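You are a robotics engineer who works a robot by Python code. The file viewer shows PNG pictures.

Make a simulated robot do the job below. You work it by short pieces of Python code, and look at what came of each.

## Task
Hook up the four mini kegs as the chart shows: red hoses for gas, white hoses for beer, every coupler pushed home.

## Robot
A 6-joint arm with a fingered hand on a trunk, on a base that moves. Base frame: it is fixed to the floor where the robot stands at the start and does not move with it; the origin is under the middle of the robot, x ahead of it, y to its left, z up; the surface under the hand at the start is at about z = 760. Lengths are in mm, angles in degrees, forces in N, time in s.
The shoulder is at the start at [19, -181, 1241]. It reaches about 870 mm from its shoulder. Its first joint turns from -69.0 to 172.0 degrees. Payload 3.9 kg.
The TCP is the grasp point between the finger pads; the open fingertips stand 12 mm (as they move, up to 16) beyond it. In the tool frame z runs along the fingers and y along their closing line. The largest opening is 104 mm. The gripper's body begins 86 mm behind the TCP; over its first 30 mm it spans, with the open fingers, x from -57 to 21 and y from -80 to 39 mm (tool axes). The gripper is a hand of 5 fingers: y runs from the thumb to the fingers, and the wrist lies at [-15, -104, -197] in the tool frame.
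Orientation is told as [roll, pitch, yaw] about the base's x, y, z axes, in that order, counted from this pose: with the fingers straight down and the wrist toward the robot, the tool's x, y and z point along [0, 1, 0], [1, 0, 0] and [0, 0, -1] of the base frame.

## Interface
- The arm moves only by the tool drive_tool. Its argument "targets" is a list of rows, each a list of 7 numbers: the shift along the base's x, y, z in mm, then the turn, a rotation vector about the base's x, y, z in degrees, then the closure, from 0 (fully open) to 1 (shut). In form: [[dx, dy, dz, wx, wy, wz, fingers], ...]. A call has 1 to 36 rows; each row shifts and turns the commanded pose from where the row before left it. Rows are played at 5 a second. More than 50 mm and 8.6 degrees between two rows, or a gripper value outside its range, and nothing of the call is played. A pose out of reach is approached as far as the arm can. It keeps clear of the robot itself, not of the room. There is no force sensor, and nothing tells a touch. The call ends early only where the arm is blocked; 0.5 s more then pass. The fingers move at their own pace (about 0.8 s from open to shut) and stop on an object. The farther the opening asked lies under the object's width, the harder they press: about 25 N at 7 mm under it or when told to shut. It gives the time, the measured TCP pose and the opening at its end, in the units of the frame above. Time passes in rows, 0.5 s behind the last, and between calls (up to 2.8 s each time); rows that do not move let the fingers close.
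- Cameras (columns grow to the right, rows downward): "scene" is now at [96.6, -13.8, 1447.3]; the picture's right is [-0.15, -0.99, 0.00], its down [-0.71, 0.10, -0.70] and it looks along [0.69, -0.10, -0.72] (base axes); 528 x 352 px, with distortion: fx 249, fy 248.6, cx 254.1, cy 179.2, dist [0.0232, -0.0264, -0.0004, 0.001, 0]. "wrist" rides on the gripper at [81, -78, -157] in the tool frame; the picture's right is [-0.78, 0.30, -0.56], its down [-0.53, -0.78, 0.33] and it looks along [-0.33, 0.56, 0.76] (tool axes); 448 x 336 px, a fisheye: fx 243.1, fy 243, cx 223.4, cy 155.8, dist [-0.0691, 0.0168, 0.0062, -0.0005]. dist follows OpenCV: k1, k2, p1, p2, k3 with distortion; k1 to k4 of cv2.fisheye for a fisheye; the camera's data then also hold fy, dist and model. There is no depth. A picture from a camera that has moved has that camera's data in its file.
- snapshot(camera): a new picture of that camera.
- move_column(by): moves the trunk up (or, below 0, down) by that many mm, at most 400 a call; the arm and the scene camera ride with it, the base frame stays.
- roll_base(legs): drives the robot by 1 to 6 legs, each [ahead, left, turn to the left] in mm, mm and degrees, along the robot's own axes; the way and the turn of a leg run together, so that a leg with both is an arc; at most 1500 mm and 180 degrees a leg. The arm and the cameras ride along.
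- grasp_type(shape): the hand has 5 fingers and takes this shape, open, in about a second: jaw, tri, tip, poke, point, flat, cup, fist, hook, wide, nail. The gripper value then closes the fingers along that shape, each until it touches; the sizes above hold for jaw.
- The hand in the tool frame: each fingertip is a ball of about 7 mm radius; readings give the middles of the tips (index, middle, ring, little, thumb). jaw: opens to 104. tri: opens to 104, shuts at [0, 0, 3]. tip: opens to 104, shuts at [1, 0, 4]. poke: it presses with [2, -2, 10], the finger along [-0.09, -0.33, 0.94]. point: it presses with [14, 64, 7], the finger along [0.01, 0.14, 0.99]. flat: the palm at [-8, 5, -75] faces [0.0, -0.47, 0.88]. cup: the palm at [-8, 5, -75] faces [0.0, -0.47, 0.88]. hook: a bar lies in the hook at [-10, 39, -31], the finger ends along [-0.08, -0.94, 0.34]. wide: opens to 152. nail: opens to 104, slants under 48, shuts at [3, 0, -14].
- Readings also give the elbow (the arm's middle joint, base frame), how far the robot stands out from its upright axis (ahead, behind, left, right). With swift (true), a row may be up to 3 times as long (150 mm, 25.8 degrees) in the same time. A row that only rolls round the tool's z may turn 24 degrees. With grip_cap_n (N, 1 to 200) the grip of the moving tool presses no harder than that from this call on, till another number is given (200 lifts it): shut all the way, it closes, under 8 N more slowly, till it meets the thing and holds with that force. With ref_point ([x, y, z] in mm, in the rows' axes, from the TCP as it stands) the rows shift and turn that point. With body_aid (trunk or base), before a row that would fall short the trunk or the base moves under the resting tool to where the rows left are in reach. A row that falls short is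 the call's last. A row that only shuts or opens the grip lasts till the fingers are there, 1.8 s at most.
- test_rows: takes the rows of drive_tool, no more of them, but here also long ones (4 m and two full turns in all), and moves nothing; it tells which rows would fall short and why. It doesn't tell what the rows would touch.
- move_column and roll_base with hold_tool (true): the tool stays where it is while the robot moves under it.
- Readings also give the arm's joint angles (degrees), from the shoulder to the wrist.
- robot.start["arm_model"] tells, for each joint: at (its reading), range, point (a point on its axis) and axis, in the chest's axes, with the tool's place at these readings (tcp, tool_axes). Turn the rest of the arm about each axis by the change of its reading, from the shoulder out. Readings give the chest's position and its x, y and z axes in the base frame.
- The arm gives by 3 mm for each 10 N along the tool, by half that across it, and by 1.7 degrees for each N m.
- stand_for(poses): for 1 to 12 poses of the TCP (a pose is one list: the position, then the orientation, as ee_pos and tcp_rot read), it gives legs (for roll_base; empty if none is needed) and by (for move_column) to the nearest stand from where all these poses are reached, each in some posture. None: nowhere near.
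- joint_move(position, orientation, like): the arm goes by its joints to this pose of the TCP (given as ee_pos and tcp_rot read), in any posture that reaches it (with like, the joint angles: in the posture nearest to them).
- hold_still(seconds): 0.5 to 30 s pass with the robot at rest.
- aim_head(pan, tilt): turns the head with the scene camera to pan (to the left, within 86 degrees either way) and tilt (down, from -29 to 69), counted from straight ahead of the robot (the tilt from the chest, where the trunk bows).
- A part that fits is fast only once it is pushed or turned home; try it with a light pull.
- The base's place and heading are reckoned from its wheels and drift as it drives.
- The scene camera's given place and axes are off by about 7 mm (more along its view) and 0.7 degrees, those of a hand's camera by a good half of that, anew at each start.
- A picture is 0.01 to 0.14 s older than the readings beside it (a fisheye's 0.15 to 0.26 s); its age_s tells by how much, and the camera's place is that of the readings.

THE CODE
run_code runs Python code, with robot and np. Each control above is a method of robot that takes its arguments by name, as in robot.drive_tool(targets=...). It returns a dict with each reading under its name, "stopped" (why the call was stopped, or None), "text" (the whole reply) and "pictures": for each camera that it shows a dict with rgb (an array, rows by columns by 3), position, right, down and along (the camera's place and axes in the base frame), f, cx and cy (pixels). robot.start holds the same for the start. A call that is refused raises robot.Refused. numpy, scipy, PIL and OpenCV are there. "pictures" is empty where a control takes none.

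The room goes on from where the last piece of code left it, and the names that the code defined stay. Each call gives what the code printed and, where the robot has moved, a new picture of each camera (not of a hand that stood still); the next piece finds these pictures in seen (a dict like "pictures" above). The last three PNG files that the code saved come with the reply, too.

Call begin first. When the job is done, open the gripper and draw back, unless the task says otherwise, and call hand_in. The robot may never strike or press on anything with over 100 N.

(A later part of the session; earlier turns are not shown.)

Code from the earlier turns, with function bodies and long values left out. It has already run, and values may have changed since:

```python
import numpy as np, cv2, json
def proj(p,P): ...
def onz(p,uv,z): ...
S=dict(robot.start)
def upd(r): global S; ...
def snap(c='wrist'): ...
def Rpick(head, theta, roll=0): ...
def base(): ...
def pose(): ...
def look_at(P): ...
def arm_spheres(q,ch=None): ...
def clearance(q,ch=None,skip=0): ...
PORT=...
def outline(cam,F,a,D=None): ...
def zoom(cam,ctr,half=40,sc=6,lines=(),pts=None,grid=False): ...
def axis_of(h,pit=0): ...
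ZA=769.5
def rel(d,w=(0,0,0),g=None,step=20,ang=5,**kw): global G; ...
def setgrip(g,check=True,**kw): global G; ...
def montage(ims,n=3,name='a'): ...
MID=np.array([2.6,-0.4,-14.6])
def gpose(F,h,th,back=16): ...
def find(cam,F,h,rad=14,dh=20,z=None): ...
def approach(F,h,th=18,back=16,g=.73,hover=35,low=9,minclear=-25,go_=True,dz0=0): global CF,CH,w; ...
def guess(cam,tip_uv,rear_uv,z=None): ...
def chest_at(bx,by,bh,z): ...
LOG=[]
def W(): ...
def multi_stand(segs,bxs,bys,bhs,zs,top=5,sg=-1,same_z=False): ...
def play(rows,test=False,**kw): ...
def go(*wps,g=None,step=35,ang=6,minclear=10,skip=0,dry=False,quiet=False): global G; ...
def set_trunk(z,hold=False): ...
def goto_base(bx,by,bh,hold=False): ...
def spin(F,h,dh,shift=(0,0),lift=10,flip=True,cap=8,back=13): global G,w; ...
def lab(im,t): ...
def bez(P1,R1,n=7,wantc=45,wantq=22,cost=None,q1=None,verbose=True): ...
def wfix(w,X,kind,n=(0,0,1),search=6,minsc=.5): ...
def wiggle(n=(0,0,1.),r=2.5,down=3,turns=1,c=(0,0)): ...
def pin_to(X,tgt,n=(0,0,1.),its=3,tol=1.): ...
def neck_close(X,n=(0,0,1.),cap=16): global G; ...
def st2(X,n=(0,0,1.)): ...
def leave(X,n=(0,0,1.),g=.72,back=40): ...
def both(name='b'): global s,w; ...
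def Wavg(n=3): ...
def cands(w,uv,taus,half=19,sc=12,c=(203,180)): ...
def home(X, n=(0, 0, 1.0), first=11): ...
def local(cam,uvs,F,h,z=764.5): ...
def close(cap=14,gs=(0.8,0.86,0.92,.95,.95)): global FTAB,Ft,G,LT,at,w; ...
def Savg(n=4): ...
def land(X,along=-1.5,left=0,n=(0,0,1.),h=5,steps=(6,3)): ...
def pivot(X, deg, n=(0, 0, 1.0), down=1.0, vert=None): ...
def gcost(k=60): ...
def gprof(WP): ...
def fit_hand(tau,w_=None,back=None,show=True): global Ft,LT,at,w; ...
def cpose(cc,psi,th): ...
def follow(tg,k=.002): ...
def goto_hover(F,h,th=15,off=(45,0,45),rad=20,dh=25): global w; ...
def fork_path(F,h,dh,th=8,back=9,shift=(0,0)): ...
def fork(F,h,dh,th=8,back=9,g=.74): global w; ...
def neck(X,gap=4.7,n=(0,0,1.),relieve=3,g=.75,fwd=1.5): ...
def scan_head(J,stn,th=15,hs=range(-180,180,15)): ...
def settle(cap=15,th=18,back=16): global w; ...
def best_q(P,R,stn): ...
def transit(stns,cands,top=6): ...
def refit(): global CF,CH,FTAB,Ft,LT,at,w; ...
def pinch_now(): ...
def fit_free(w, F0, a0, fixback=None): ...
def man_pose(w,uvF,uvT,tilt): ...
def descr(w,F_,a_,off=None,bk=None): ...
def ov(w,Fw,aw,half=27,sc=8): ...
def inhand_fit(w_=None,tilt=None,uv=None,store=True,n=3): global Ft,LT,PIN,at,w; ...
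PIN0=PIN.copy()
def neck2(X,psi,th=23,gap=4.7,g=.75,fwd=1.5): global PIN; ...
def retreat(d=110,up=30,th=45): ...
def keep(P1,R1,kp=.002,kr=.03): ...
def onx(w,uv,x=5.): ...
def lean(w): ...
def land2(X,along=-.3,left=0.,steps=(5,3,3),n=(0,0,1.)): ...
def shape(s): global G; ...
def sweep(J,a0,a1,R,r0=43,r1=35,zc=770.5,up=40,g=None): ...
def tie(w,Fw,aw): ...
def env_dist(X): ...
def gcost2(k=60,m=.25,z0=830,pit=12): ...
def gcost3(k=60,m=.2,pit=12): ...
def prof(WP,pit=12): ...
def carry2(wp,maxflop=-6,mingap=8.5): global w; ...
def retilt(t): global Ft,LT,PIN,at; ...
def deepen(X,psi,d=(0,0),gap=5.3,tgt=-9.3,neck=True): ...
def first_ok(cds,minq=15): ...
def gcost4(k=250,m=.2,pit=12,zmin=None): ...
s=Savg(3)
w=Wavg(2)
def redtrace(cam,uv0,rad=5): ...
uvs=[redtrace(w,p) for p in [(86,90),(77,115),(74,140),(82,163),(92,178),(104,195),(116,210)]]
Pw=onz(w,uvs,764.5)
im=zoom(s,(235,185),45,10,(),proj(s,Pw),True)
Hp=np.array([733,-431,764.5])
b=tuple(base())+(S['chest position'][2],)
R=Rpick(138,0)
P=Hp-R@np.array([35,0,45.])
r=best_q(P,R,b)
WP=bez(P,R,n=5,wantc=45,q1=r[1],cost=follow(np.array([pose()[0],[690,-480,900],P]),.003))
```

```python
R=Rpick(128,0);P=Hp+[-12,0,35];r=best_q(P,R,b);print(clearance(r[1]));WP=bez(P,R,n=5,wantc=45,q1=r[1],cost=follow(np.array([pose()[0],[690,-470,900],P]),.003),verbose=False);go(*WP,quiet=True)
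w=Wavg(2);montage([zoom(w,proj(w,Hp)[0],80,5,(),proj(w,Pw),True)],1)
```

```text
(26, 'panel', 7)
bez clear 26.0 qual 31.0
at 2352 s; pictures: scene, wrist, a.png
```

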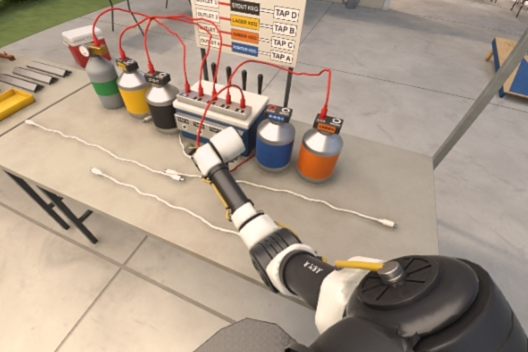

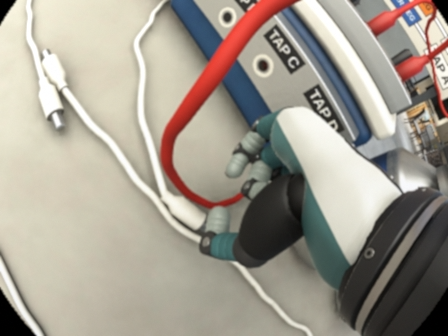

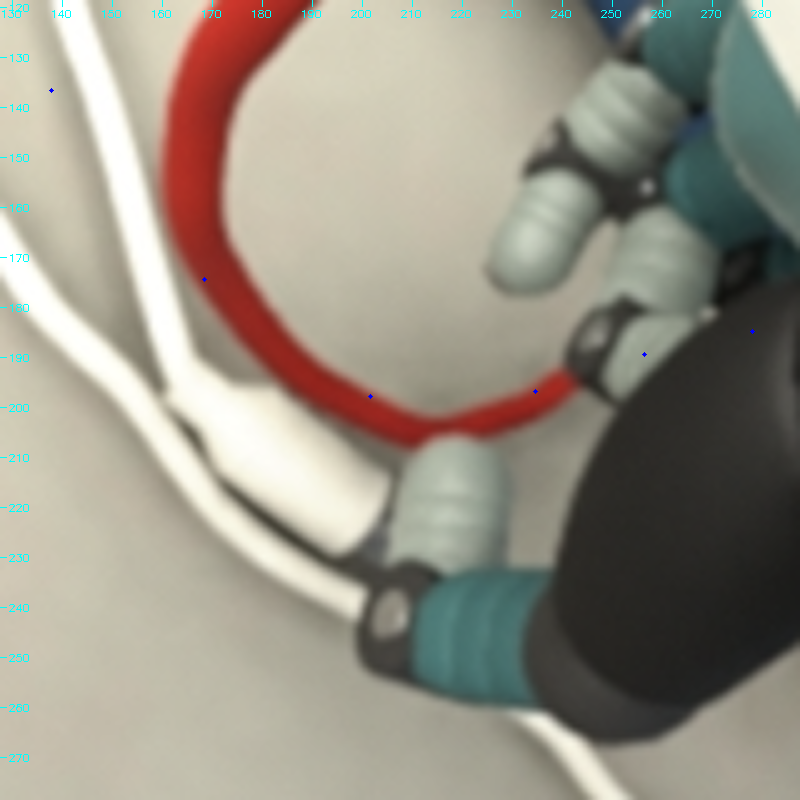

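```python
wprev=[x for x in LOG if abs(x['P'][2]-1010)<6 and abs(x['P'][0]-750)<6][-1]
curve=np.array([redtrace(wprev,p,3) for p in [(97,78),(91,84),(87,91),(81,103),(77,115),(74,128),(73.6,140),(76,152),(83,162),(88,169),(93.7,177),(99,185),(104.6,194),(115,209)]])
tt=np.linspace(0,len(curve)-1,300);cd_=np.c_[np.interp(tt,range(len(curve)),curve[:,0]),np.interp(tt,range(len(curve)),curve[:,1])]
HP=[]
for p in [(166,150),(170,172),(180,187),(192,197),(203,203),(213,204),(228,201),(238,196)]:
    u=redtrace(w,p,4);zs=np.arange(758,860,.5);Ps=np.array([onz(w,[u],z)[0] for z in zs]);d=np.linalg.norm(proj(wprev,Ps)[:,None]-cd_[None],axis=2).min(1);k=d.argmin();HP.append(Ps[k]);print(u.round(1),Ps[k].round(1),d[k].round(2),d[[max(k-10,0),min(k+10,len(d)-1)]].round(1))
```

```text
[165.9 150. ] [ 663.9 -393.8  858. ] 0.1 [0.9 0.4]
[170.1 172. ] [ 678.9 -400.3  823.5] 0.05 [0.3 0.2]
[180.3 186.7] [ 694.9 -410.4  797.5] 0.18 [0.3 0.3]
[192.2 196.6] [ 680.6 -419.7  832.5] 0.04 [0.1 0.2]
[203.3 202.4] [ 710.9 -429.2  791. ] 0.06 [0.4 0.4]
[212.5 204.2] [ 724.6 -435.3  781. ] 0.02 [0.7 0.8]
[228.1 201.2] [ 748.1 -441.2  771.5] 0.08 [1.2 1.1]
[238.  196.4] [ 765.  -442.8  767.5] 0.13 [1.2 1.3]
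at 2352 s; pictures: none, as the robot has not moved
```

```python
R=Rpick(150,5);Hc=np.array([727,-436,771.]);P=Hc-R@MID
print(go((P+[0,0,30],R),(P,R),dry=True))
go((P+[0,0,30],R),minclear=0,step=15,quiet=True);ims=[zoom(W(),(225,190),50,5)]
go((P,R),minclear=-3,step=8,quiet=True);ims.append(zoom(W(),(225,190),50,5))
play([[0,0,0,0,0,0,g] for g in (.82,.9,.96,1,1)],grip_cap_n=8);G=1.;print(S['finger_gap']);ims.append(zoom(W(),(225,190),50,5))
montage(ims,3)
```

```text
go 5 {'ok': True, 'margin': 35, 'clear': (1, 'table', 2), 'dq': 7, 'q': [31, 17, 0, 66, 19, -58, 2]}
    every row is in reach
{'ok': True, 'margin': 35, 'clear': (1, 'table', 2), 'dq': 7, 'q': [31, 17, 0, 66, 19, -58, 2]}
6.3
at 2360 s; pictures: scene, wrist, a.png
```

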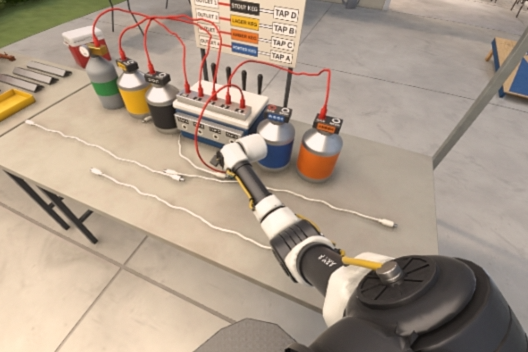

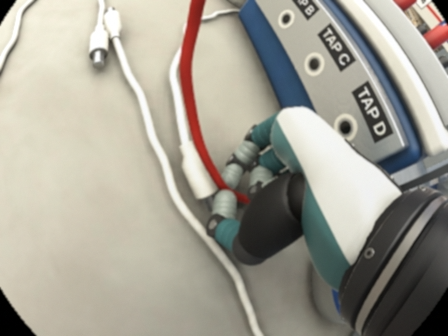

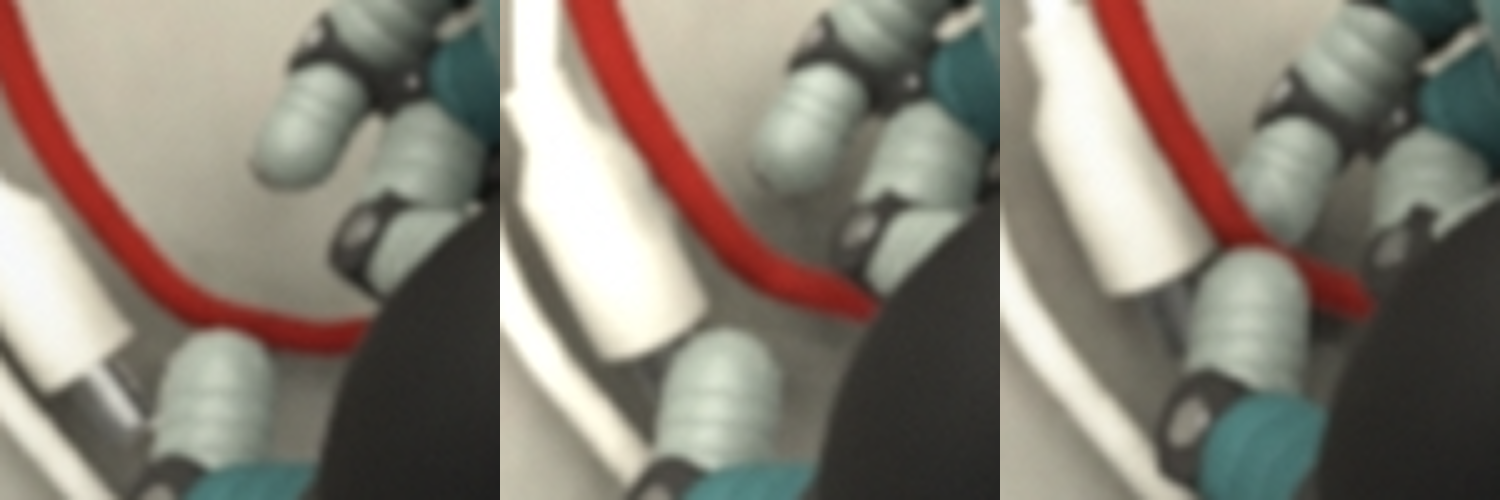

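```python
play([[0,0,0,0,0,0,1]]*2,grip_cap_n=12);rel([-5,0,25],step=8);look_at((700,-520,800))
sc=[];b=tuple(base())+(S['chest position'][2],)
for c,hh in [((670,-425,815),148),((600,-420,825),140),((545,-430,830),130)]:
    R=Rpick(hh,0);P=np.array(c)-R@MID;print(round(best_q(P,R,b)[0]));go((P,R),step=14,ang=4,quiet=True,minclear=5);sc.append(zoom(snap('scene'),(250,190),100,3));print(S['finger_gap'])
montage(sc,3)
```

```text
37
3.7
26
3.5
6
Traceback (most recent call last):
  File "code396", line 4, in <module>
    R=Rpick(hh,0);P=np.array(c)-R@MID;print(round(best_q(P,R,b)[0]));go((P,R),step=14,ang=4,quiet=True,minclear=5);sc.append(zoom(snap('scene'),(250,190),100,3));print(S['finger_gap'])
                                                                     ~~^^^^^^^^^^^^^^^^^^^^^^^^^^^^^^^^^^^^^^^^^^^
  File "code103", line 22, in go
    assert play(rows,test=True)
           ~~~~^^^^^^^^^^^^^^^^
  File "code103", line 7, in play
    t=robot.test_rows(targets=rr)['text'];assert t.startswith('every row'),t
                                                 ~~~~~~~~~~~~^^^^^^^^^^^^^
AssertionError: would fall short: row 4 (row 4: the arm would meet the robot's body; short by 14.0 mm and 3.0 degrees; no clear posture reaches the last pose from here; it does with the base 71.0 mm ahead and 71.0 to the left; it does with the tool turned by [-10.0, 12.0, 0.0] degrees about the base axes; with body_aid the robot looks for a place from which the rows are in reach)
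fingertips at the last pose, as now bent (base frame): [[552.0, -422.0, 830.0], [551.0, -439.0, 875.0], [560.0, -452.0, 882.0], [567.0, -462.0, 887.0], [538.0, -434.0, 833.0]]
at 2366 s; pictures: scene, wrist
```

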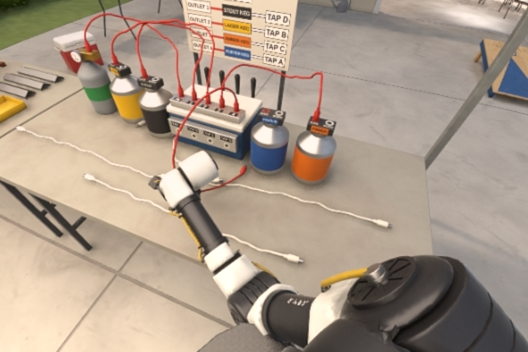

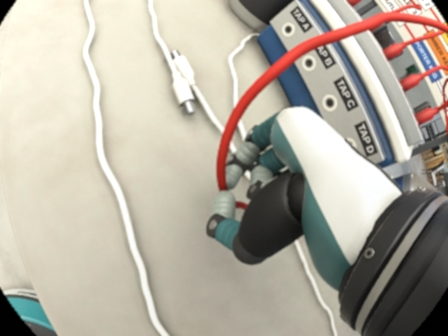

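```python
set_trunk(1320);sc=[zoom(snap('scene'),(250,200),100,3)];b=tuple(base())+(S['chest position'][2],);print(pose()[0],S['finger_gap'])
for c,hh in [((610,-480,920),125),((625,-540,915),105),((630,-590,900),88)]:
    R=Rpick(hh,0);P=np.array(c)-R@MID;q_=best_q(P,R,b)[0];print(round(q_))
    if q_<14: break
    go((P,R),step=14,ang=4,quiet=True,minclear=5);sc.append(zoom(snap('scene'),(250,200),100,3));print(S['finger_gap'])
montage(sc,3)
```

```text
trunk 1317.1 None []
[ 601.3 -421.6  906.6] 3.6
24
3.6
20
3.6
19
3.6
at 2373 s; pictures: scene, wrist, a.png
```

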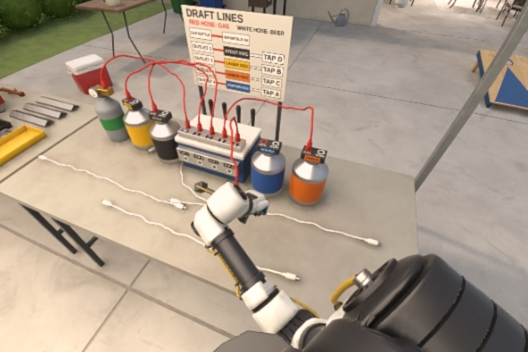

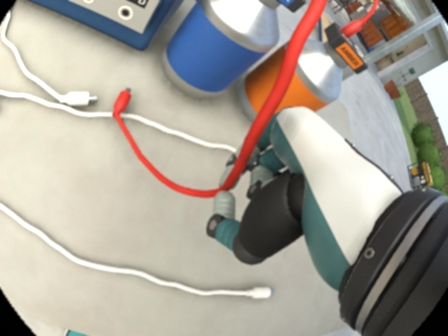

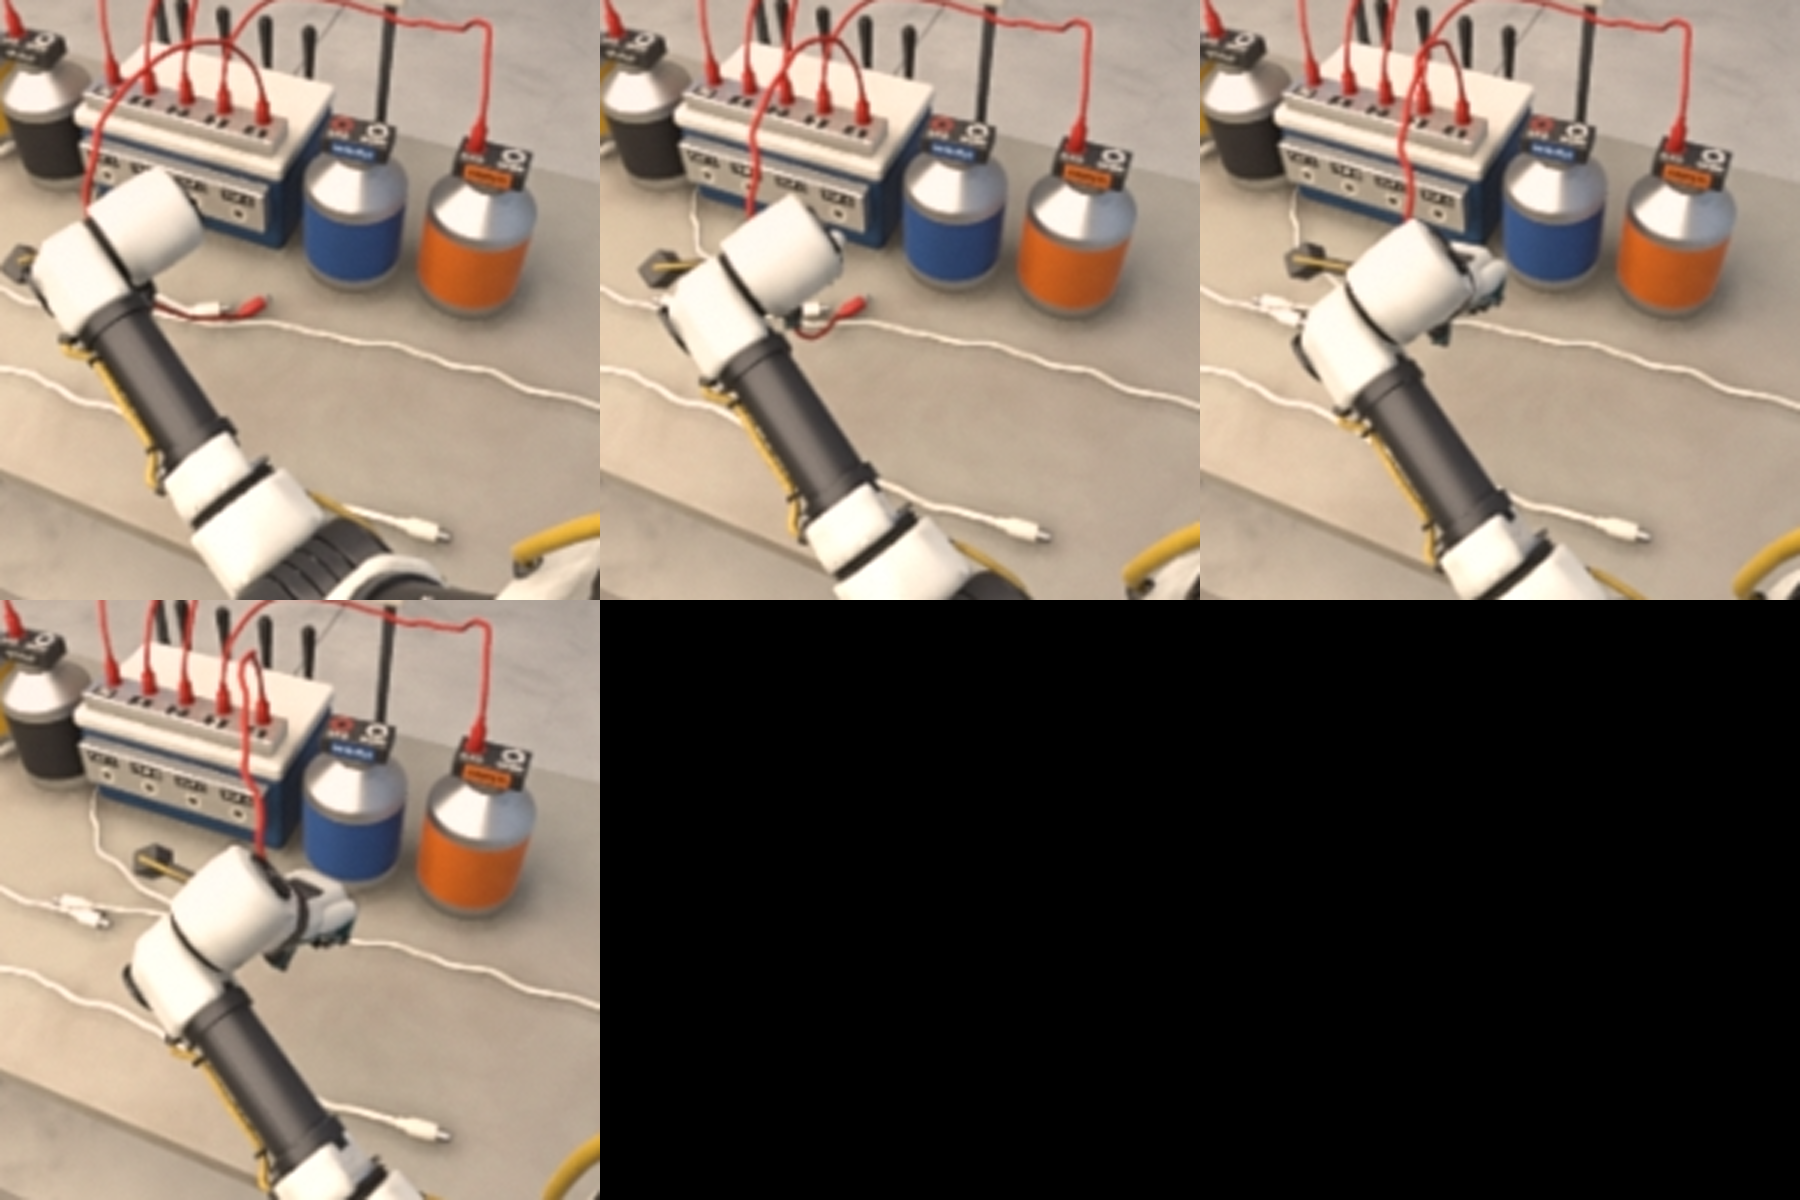

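```python
sc=[];wi=[]
for c,hh in [((650,-570,980),100),((660,-580,1050),105)]:
    R=Rpick(hh,0);P=np.array(c)-R@MID;q_=best_q(P,R,b)[0];print(round(q_),[(h_,round(best_q(np.array(c)-Rpick(h_,0)@MID,Rpick(h_,0),b)[0])) for h_ in (60,80,120,140)])
    if q_<12: break
    go((P,R),step=14,ang=4,quiet=True,minclear=5);w=W();wi.append(w['rgb']);sc.append(zoom(snap('scene'),(250,200),100,3));print(S['finger_gap'])
montage(sc,2);montage(wi,2,'b')
```

```text
21 [(60, 6), (80, 14), (120, 26), (140, 31)]
3.4
10 [(60, -99), (80, -99), (120, 14), (140, 24)]
at 2377 s; pictures: scene, wrist, a.png, b.png
```

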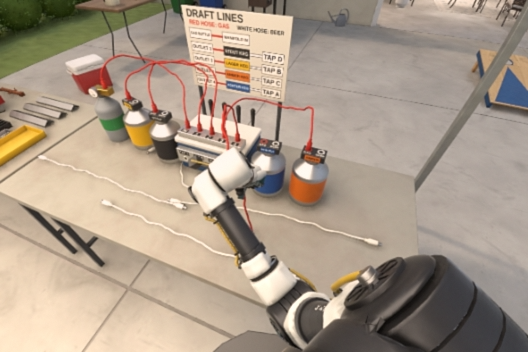

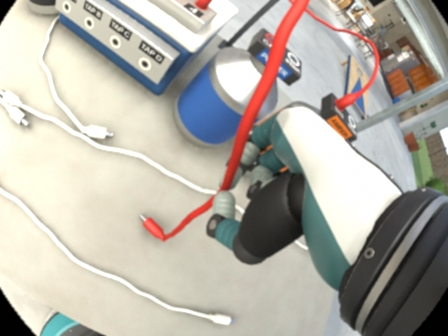

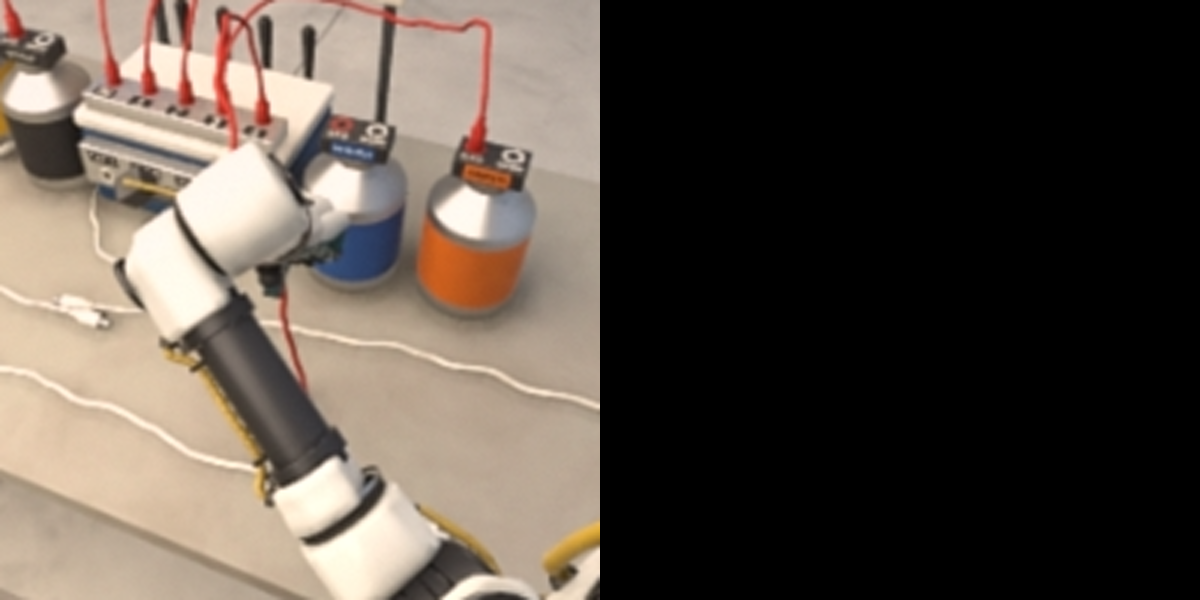

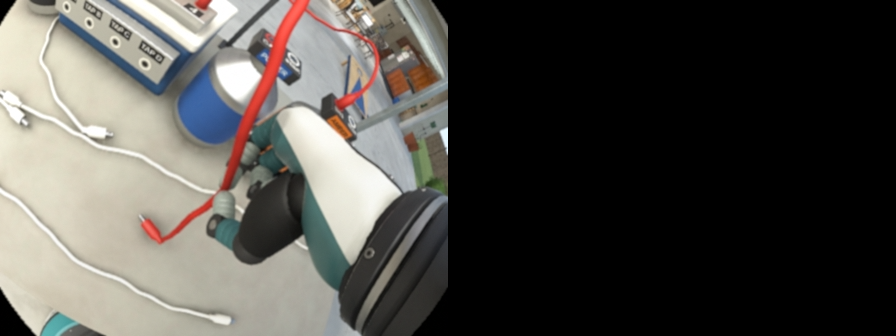

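```python
def pp(c,hh,th=0): R=Rpick(hh,th);return np.array(c,float)-R@MID,R
for c in [(680,-620,1010),(680,-700,1010),(670,-740,1000),(690,-690,930),(715,-620,850),(730,-590,810)]:
    print(c,[(h_,t_,round(best_q(*pp(c,h_,t_),b)[0])) for h_ in (110,130,150) for t_ in (0,-15)])
```

```text
(680, -620, 1010) [(110, 0, 19), (110, -15, 13), (130, 0, 23), (130, -15, 21), (150, 0, 17), (150, -15, 24)]
(680, -700, 1010) [(110, 0, -99), (110, -15, 11), (130, 0, -99), (130, -15, -99), (150, 0, -99), (150, -15, -99)]
(670, -740, 1000) [(110, 0, -99), (110, -15, 13), (130, 0, -99), (130, -15, -99), (150, 0, -99), (150, -15, -99)]
(690, -690, 930) [(110, 0, 27), (110, -15, 25), (130, 0, 21), (130, -15, 28), (150, 0, -99), (150, -15, 26)]
(715, -620, 850) [(110, 0, 49), (110, -15, 42), (130, 0, 51), (130, -15, 48), (150, 0, 47), (150, -15, 50)]
(730, -590, 810) [(110, 0, 46), (110, -15, 41), (130, 0, 51), (130, -15, 44), (150, 0, 50), (150, -15, 49)]
at 2377 s; pictures: none, as the robot has not moved
```

```python
sc=[];wi=[]
for c,hh,th in [((685,-635,1005),128,-8),((690,-670,950),125,-12),((705,-625,870),120,-5),((715,-575,800),115,0)]:
    go(pp(c,hh,th),step=14,ang=4,quiet=True,minclear=5);w=W();wi.append(w['rgb']);print(S['finger_gap'])
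setgrip(.7);rel([-10,0,25],step=10);upd(robot.hold_still(seconds=1));rel([-30,-20,70],step=20);w=W();wi.append(w['rgb'])
montage(wi,3,'b')
```

```text
3.4
3.4
3.4
3.4
at 2392 s; pictures: scene, wrist, b.png
```

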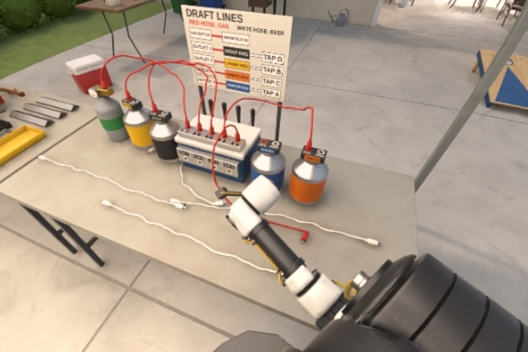

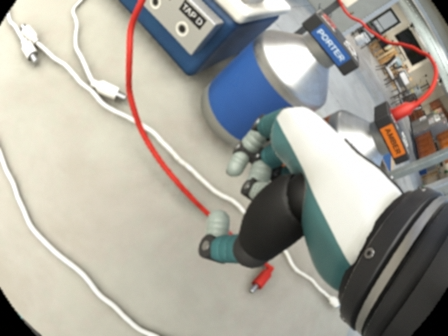

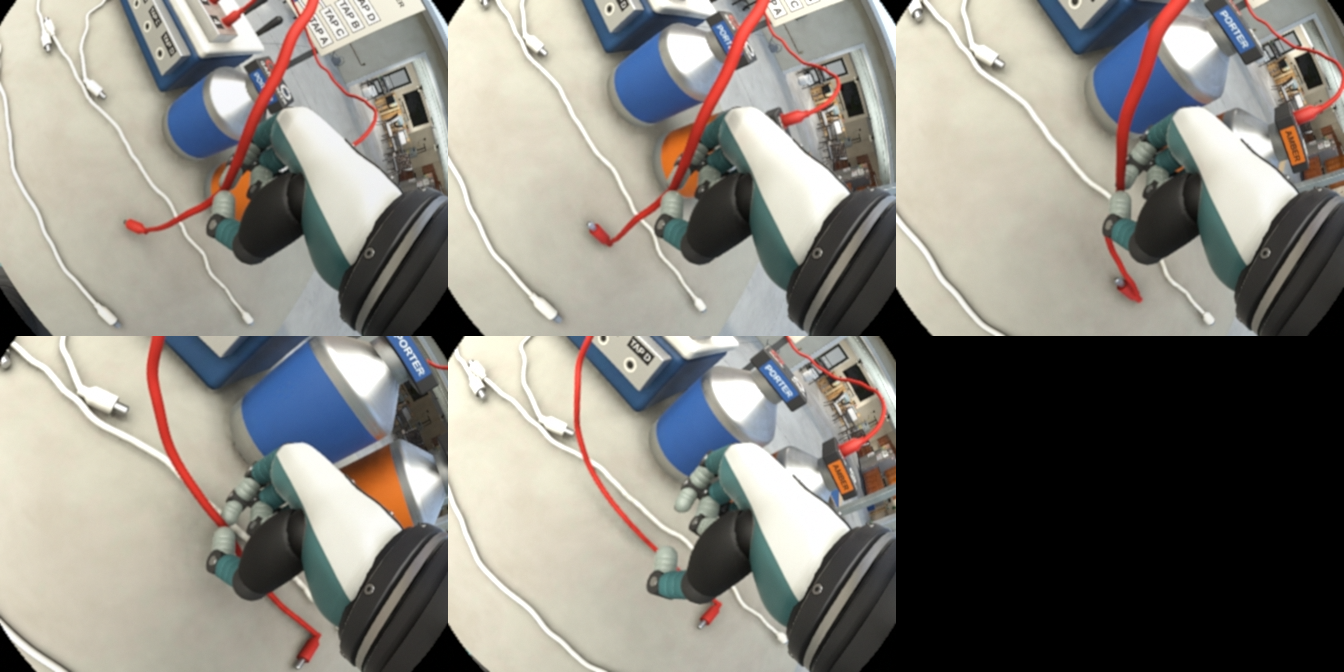

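```python
F,h=guess(w,(252,292),(270,266));print(F,h);PIN=PIN0.copy();set_trunk(1290,hold=True);b=tuple(base())+(S['chest position'][2],)
R=Rpick(165,5);P1=F-R@np.array([30,0,60.]);r=best_q(P1,R,b);print(r,clearance(r[1]))
WP=bez(P1,R,n=4,wantc=50,q1=r[1],verbose=False);go(*WP,quiet=True)
w=W();F,h,rms,wm=find(w,F,h,22,25);print(F,h,rms,wm)
montage([zoom(w,proj(w,F)[0]+[20,-20],70,6,outline(w,F,axis_of(h)),None,True)],1)
for J_ in [(640,-740),(620,-730),(600,-720)]: print(J_,scan_head(np.r_[J_,ZA],b,18,range(-170,-95,10)))
```

```text
[ 708.6701438  -760.66165022  769.5       ] -178.19969857287282
trunk 1291.4 None []
Traceback (most recent call last):
  File "code19", line 25, in clearance
    X,r=arm_spheres(q,ch);X=X[skip:];r=r[skip:];D=env_dist(X)
        ~~~~~~~~~~~^^^^^^
  File "code19", line 19, in arm_spheres
    P,R,pts=fk(q,ch,True)
            ~~^^^^^^^^^^^
  File "code3", line 22, in fk
    c,C=ch or chest(); o=fk_chest(q,True)
                         ~~~~~~~~^^^^^^^^
  File "code3", line 14, in fk_chest
    Ri=rodr(AX[i],np.radians(q[i]-AT[i])); ti=PT[i]-Ri@PT[i]
                             ~^^^
TypeError: 'NoneType' object is not subscriptable
at 2393 s; pictures: scene, wrist
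```

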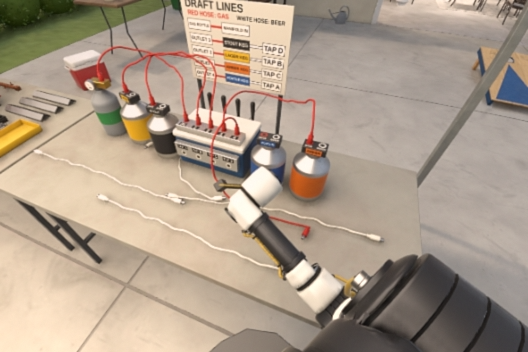

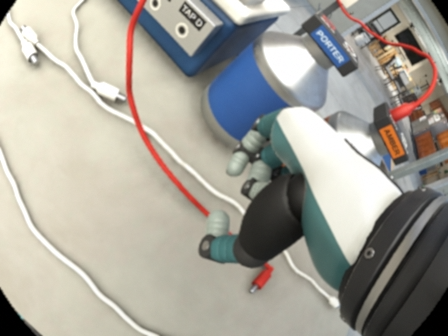

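```python
for z in (1240,1290,1338):
    st_=tuple(base())+(z,);print(z,scan_head(F-axis_of(h)*38,st_,0,range(30,200,15)),'|',scan_head(np.array([620,-760,ZA]),st_,0,range(30,120,15)))
```

```text
1240 [(45, 11), (60, 19), (75, 28), (90, 37), (105, 27)] | [(60, 11), (75, 20), (90, 24), (105, 21)]
1290 [(30, 12), (45, 19), (60, 27), (75, 36), (90, 46), (105, 41), (120, 35), (135, 29), (150, 22), (165, 13), (195, 10)] | [(45, 11), (60, 20), (75, 29), (90, 34), (105, 31)]
1338 [(30, 22), (45, 28), (60, 35), (75, 44), (90, 52), (105, 49), (120, 40), (135, 32), (150, 28), (165, 25), (180, 26), (195, 26)] | [(30, 11), (45, 19), (60, 28), (75, 33), (90, 38), (105, 41)]
at 2393 s; pictures: none, as the robot has not moved
```

```python
set_trunk(1338);b=tuple(base())+(S['chest position'][2],)
R=Rpick(100,0);P1=F-R@np.array([55,0,55.]);r=best_q(P1,R,b);print(r,clearance(r[1]))
WP=bez(P1,R,n=4,wantc=50,q1=r[1],verbose=False);go(*WP,quiet=True)
w=W();F,h,rms,wm=find(w,F,h,22,25);print(F,h,rms,wm)
ims=[zoom(w,proj(w,F)[0]+[0,-20],70,5,outline(w,F,axis_of(h)),None,True)]
if rms<.5 and wm>.6:
    h=h%360;J=F-axis_of(h)*38;shape('poke')
    sweep(J,h-42,275-27,R,r0=37,r1=35)
    go((J-R@np.array([35,0,55.]),R),quiet=True);w=W()
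    F,h,rms,wm=find(w,J+axis_of(-85)*38,-85,20,25);print(F,h,rms,wm);ims.append(zoom(w,proj(w,F)[0]+[-20,0],70,5,outline(w,F,axis_of(h)),None,True))
montage(ims,2)
```

```text
trunk 1337.7 None []
(np.float64(31.642236283536874), array([-39.35776372,  46.45555095,   0.        , 106.54964685,
        -3.38373366, -57.64913291,  93.23865045])) (68, 'table', 0)
bez clear 68.0 qual 32.0
[ 707.61083664 -758.7369377   769.5       ] -184.3603430776375 0.09697363861690175 1.0
   tip at [ 721.2 -735.8  770.6] want [ 720.  -734.8] [2.8, 0.6, 3.2]
[ 747.74856753 -797.67575015  769.5       ] -98.25678747590275 0.22549013265886925 1.0
at 2410 s; pictures: scene, wrist, a.png
```

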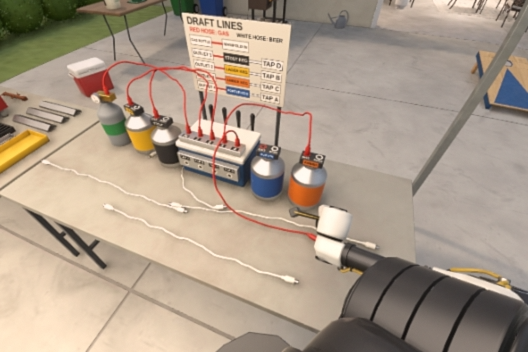

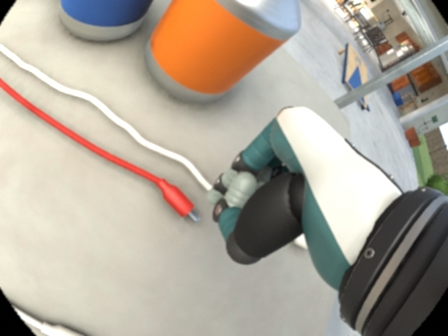

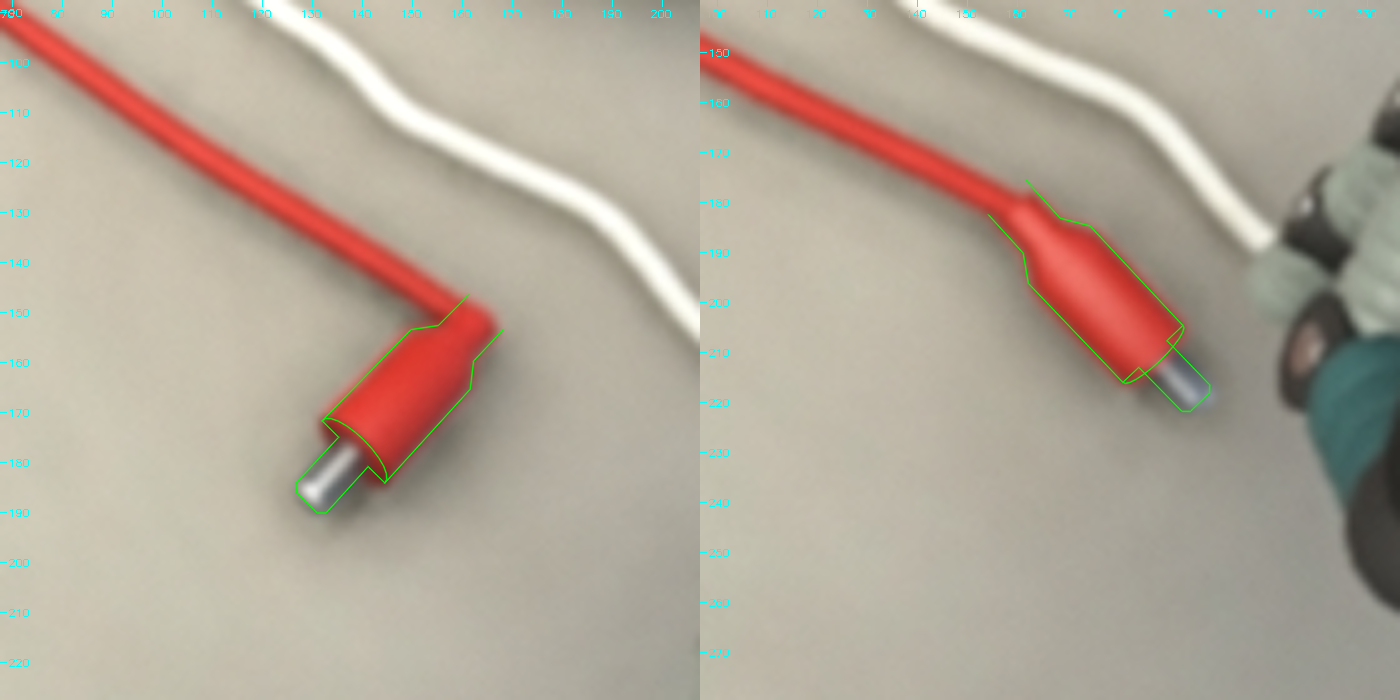

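```python
rel([0,0,30],step=20);shape('nail');setgrip(.72)
F,h=spin(F,h,-7,(-120,20),lift=14,flip=True,cap=10)
rel(-axis_of(h+180)*25,step=20);w=W();F,h,rms,wm=find(w,F,h,18,20);print(F,h,rms,wm)
montage([zoom(w,proj(w,F)[0]+[-30,0],70,6,outline(w,F,axis_of(h)),None,True)],1)
for z in (1240,1290,1338): print(z,scan_head(F-axis_of(h)*38,tuple(base())+(z,),18,range(-130,-90,5)))
```

```text
gap 14.1
go 8 {'ok': True, 'margin': 35, 'clear': (13, 'table', 0), 'dq': 3, 'q': [-19, 12, 0, 97, -27, -77, 93]}
[ 623.78806358 -778.47424342  769.5       ] -101.55978808248064 0.2567608680148236 1.0
1240 [(-130, 18), (-125, 21), (-120, 24), (-115, 23), (-110, 18), (-105, 13), (-100, 9)]
1290 [(-130, 31), (-125, 29), (-120, 24), (-115, 20), (-110, 16), (-105, 12), (-100, 8)]
1338 [(-130, 31), (-125, 27), (-120, 23), (-115, 20), (-110, 16), (-105, 12), (-100, 9)]
at 2427 s; pictures: scene, wrist, a.png
```

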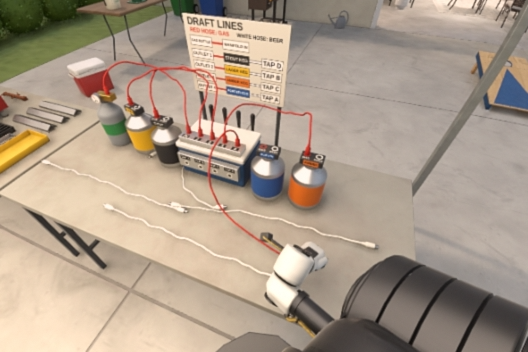

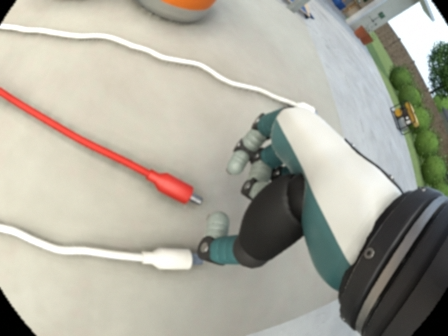

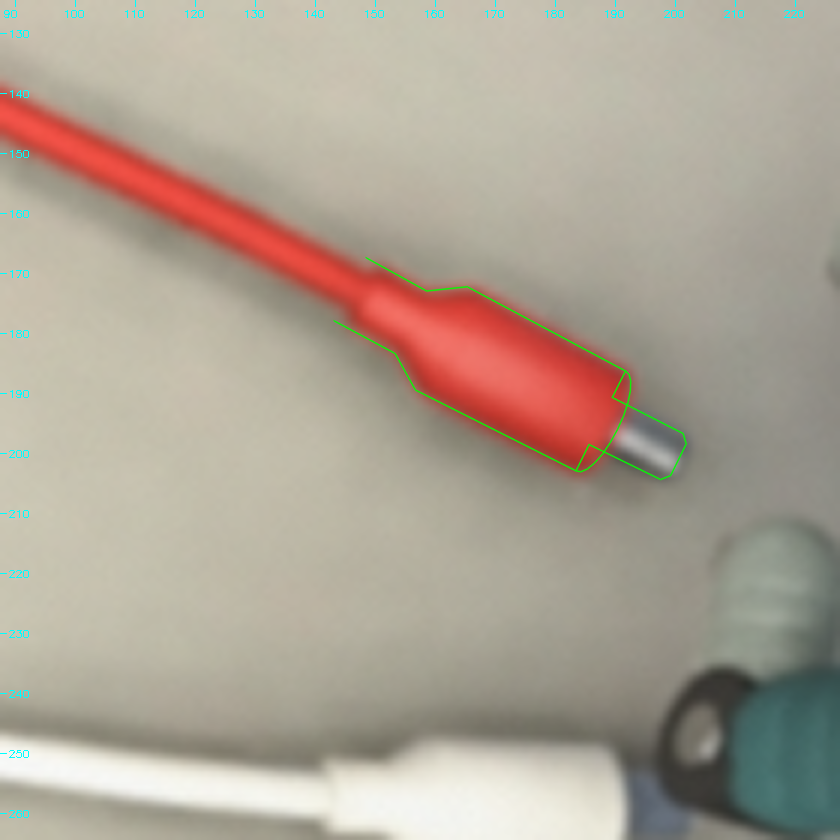

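```python
Pg,Rg=gpose(F,h,18,16);XP=PORT['porterG']
segs=[[(F-Rg@np.array([40,0,45.]),Rg),(Pg+[0,0,30],Rg),(Pg,Rg)],[cpose((780,-600,1150),-15,-6),cpose((830,-540,1120),-25,8)],[cpose(XP+[0,0,80],-25,15),cpose(XP+[0,0,25],-25,22),cpose(XP+[0,0,35],-5,22)]]
r=multi_stand(segs,[160,190],[-847,-880],range(68,90,4),(1220,1280,1340),top=8)
print(clearance(best_q(Pg,Rg,(160,-847,78,1300))[1],chest_at(160,-847,78,1300),skip=9))
```

```text
28 (190, -880, 84) [(28, 1340, [-10, 48, 0, 82, 87, -92, -89]), (37, 1340, [-17, 47, 0, 112, -51, -78, -1]), (39, 1340, [12, 35, 0, 78, -41, -66, 1])]
26 (190, -847, 80) [(26, 1340, [-11, 47, 0, 84, 84, -94, -90]), (35, 1340, [-18, 45, 0, 114, -53, -75, -2]), (40, 1340, [11, 33, 0, 82, -42, -64, -2])]
25 (190, -847, 84) [(30, 1340, [-19, 53, 0, 86, 92, -87, -90]), (25, 1340, [-30, 60, 0, 117, -45, -87, 11]), (32, 1340, [4, 40, 0, 85, -37, -69, 4])]
25 (190, -880, 80) [(25, 1280, [-10, 55, 0, 93, 92, -95, -82]), (40, 1340, [-9, 37, 0, 109, -56, -69, -9]), (44, 1340, [18, 29, 0, 74, -46, -62, -3])]
25 (160, -880, 84) [(25, 1340, [-6, 49, 0, 74, 86, -95, -95]), (30, 1340, [-20, 54, 0, 109, -46, -78, 6]), (37, 1340, [14, 37, 0, 73, -40, -62, 2])]
23 (190, -880, 88) [(29, 1340, [-19, 54, 0, 83, 95, -84, -90]), (23, 1340, [-31, 63, 0, 115, -42, -91, 13]), (30, 1340, [5, 42, 0, 82, -36, -70, 6])]
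23 (160, -847, 80) [(23, 1340, [-6, 47, 0, 76, 83, -97, -95]), (32, 1340, [-20, 53, 0, 111, -48, -75, 4]), (39, 1340, [13, 35, 0, 77, -41, -61, 0])]
23 (190, -847, 76) [(23, 1280, [-9, 53, 0, 95, 90, -97, -83]), (37, 1340, [-10, 35, 0, 112, -57, -66, -11]), (43, 1340, [17, 27, 0, 78, -47, -60, -5])]
(25, 'table', 9)
at 2427 s; pictures: none, as the robot has not moved
```

```python
rel([0,30,60],step=30);goto_base(160,-847,80);b=tuple(base())+(S['chest position'][2],);setgrip(.74)
R=Rpick(h,17);P1=F-R@np.array([40,0,45.]);r=best_q(P1,R,b);print(r)
WP=bez(P1,R,n=10,wantc=60,q1=r[1],verbose=False);go(*WP,step=35,ang=7)
w=W();F,h,rms,wm=find(w,F,h,18,12);print(F,h,rms,wm)
ims,ok=approach(F,h,18,16,g=.74,hover=30,dz0=1.);print(ok)
if ok: close(15);ims.append(refit())
montage(ims,4)
```

```text
base [158.8, -851.4, 80.1] None []
(np.float64(23.931351420967985), array([ -6.84450899,  48.22708333,   0.        ,  77.29097839,
        84.61826231, -96.06864858, -95.28102763]))
bez clear 45.0 qual 24.0
go 30 {'ok': True, 'margin': 19, 'clear': (46, 'table', 2), 'dq': 7, 'q': [-7, 48, 0, 77, 85, -96, -95]}
[ 622.92150337 -776.2158068   769.5       ] -104.17389061511969 0.24766917063833466 0.9291976527771658
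go 2 {'ok': True, 'margin': 22, 'clear': (29, 'table', 2), 'dq': 3, 'q': [-14, 50, 0, 80, 88, -90, -95]}
  fit [ 621.4 -775.5  769.5] -102.7 0.19 0.71 [ 623.4 -762.4  784.9]
  fit [ 621.8 -775.8  769.5] -101.7 0.27 0.6 [ 623.6 -762.3  763.5]
  down [ 621.4 -776.5  769.5] -100.9 0.3 rest [-1.  -0.1 -1.4] [0.2 0.3 0.8]
True
  closed [18.6  1.7 -7.3] [0.949 0.054 0.31 ] 0.25 L 31.7 [[2.9, 12.5, -15.4], [3.1, -14.5, -16.0]] 13.3
  refit [18.7  1.7 -7.3] [0.949 0.064 0.309] 0.27 L 31.8 13.3
at 2446 s; pictures: scene, wrist, a.png
```

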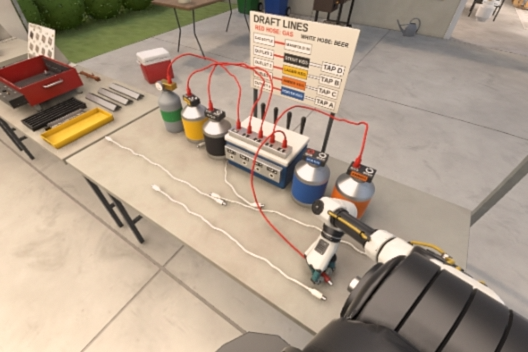

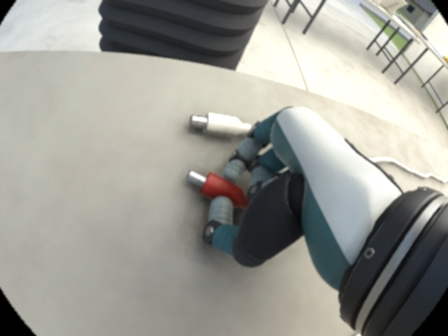

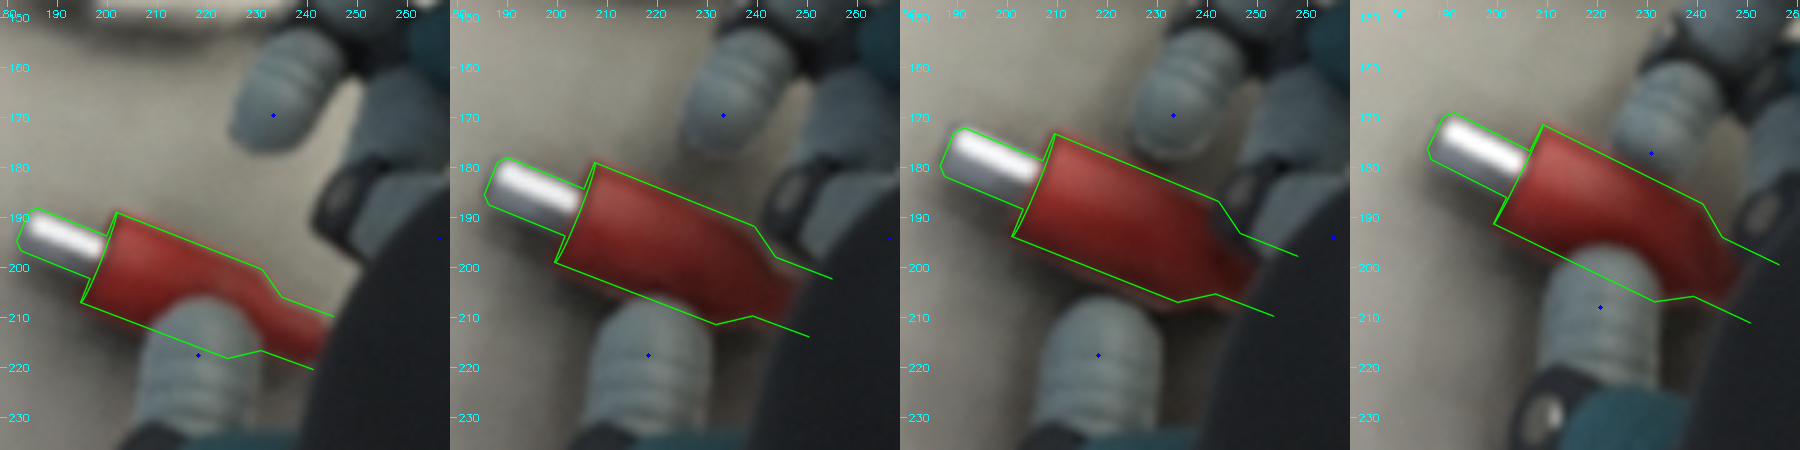

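```python
rel([0,0,20],step=8);look_at((780,-480,1000))
P0=pose()[0];P1,R1=cpose((790,-620,1150),-22,-4);r=best_q(P1,R1,b);print(r)
fo=follow(np.array([P0,[640,-770,900],[700,-730,1050],P1]),k=.001);gc=gcost4(250,zmin=800)
WP=bez(P1,R1,n=10,cost=lambda p,r:fo(p,r)+gc(p,r),q1=r[1],wantq=18);prof(WP)
pc=go(*WP,dry=True,skip=3)
if pc['ok'] and pc['margin']>6 and pc['clear'][0]>15: ims=carry2(WP);montage(ims,5)
```

```text
(np.float64(32.27212391279731), array([-17.43672081,  52.14208454,   0.        , 110.5381752 ,
       -44.77991614, -81.43978981,   2.43547846]))
bez clear 40.0 qual 17.0
   [ 644. -765.  801.] x [-0.14 -0.91  0.39] z [ 0.24 -0.41 -0.88] [-14, 46, 0, 91, 66, -99, -87] 42.0 [21.]
   [ 660. -765.  813.] x [-0.22 -0.9   0.38] z [ 0.51 -0.44 -0.74] [-16, 40, 0, 99, 43, -103, -80] 43.0 [17.]
   [ 669. -768.  826.] x [-0.36 -0.89  0.27] z [ 0.7  -0.45 -0.56] [-18, 33, 0, 103, 19, -103, -74] 44.0 [17.]
   [ 669. -777.  845.] x [-0.48 -0.87  0.1 ] z [ 0.81 -0.48 -0.34] [-20, 24, 0, 104, -5, -101, -68] 53.0 [19.]
   [ 664. -784.  873.] x [-0.51 -0.85 -0.1 ] z [ 0.86 -0.5  -0.13] [-22, 17, 0, 104, -27, -98, -62] 68.0 [22.]
   [ 660. -781.  905.] x [-0.46 -0.83 -0.3 ] z [ 0.86 -0.5   0.07] [-23, 13, 0, 103, -45, -94, -55] 90.0 [26.]
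   [ 667. -765.  940.] x [-0.34 -0.8  -0.5 ] z [ 0.85 -0.49  0.2 ] [-24, 12, 0, 102, -58, -89, -46] 120.0 [31.]
   [ 696. -738.  981.] x [-0.17 -0.69 -0.71] z [ 0.84 -0.48  0.26] [-23, 18, 0, 103, -63, -85, -33] 145.0 [35.]
   [ 749. -694. 1044.] x [-0.01 -0.43 -0.9 ] z [ 0.85 -0.47  0.22] [-21, 31, 0, 105, -60, -82, -18] 126.0 [38.]
   [ 805. -625. 1152.] x [ 0.06 -0.02 -1.  ] z [ 0.92 -0.37  0.07] [-17, 52, 0, 111, -45, -81, 2] 131.0 [32.]
n.down,a.down [(0.94, -0.2), (0.81, -0.21), (0.6, -0.15), (0.36, -0.02), (0.1, 0.12), (-0.13, 0.28), (-0.3, 0.44), (-0.4, 0.64), (-0.4, 0.84), (-0.28, 0.96)]
go 37 {'ok': True, 'margin': 12, 'clear': (31, 'table', 3), 'dq': 8, 'q': [-18, 52, 0, 111, -45, -82, 2]}
    every row is in reach
0 [ 643. -764.  800.] gap 12.8 pitch 22 yaw -2
1 [ 659. -766.  813.] gap 12.9 pitch 21 yaw -0
2 [ 670. -766.  827.] gap 12.9 pitch 20 yaw 2
3 [ 671. -777.  843.] gap 13.0 pitch 15 yaw 3
4 [ 663. -783.  874.] gap 12.5 pitch 19 yaw 4
5 [ 660. -781.  905.] gap 11.1 pitch 22 yaw -3
6 [ 669. -764.  941.] gap 11.1 pitch 21 yaw 2
7 [ 695. -737.  982.] gap 10.7 pitch 22 yaw -1
8 [ 750. -695. 1044.] gap 10.6 pitch 22 yaw 1
9 [ 804. -624. 1154.] gap 10.4 pitch 23 yaw 1
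at 2481 s; pictures: scene, wrist, a.png
```

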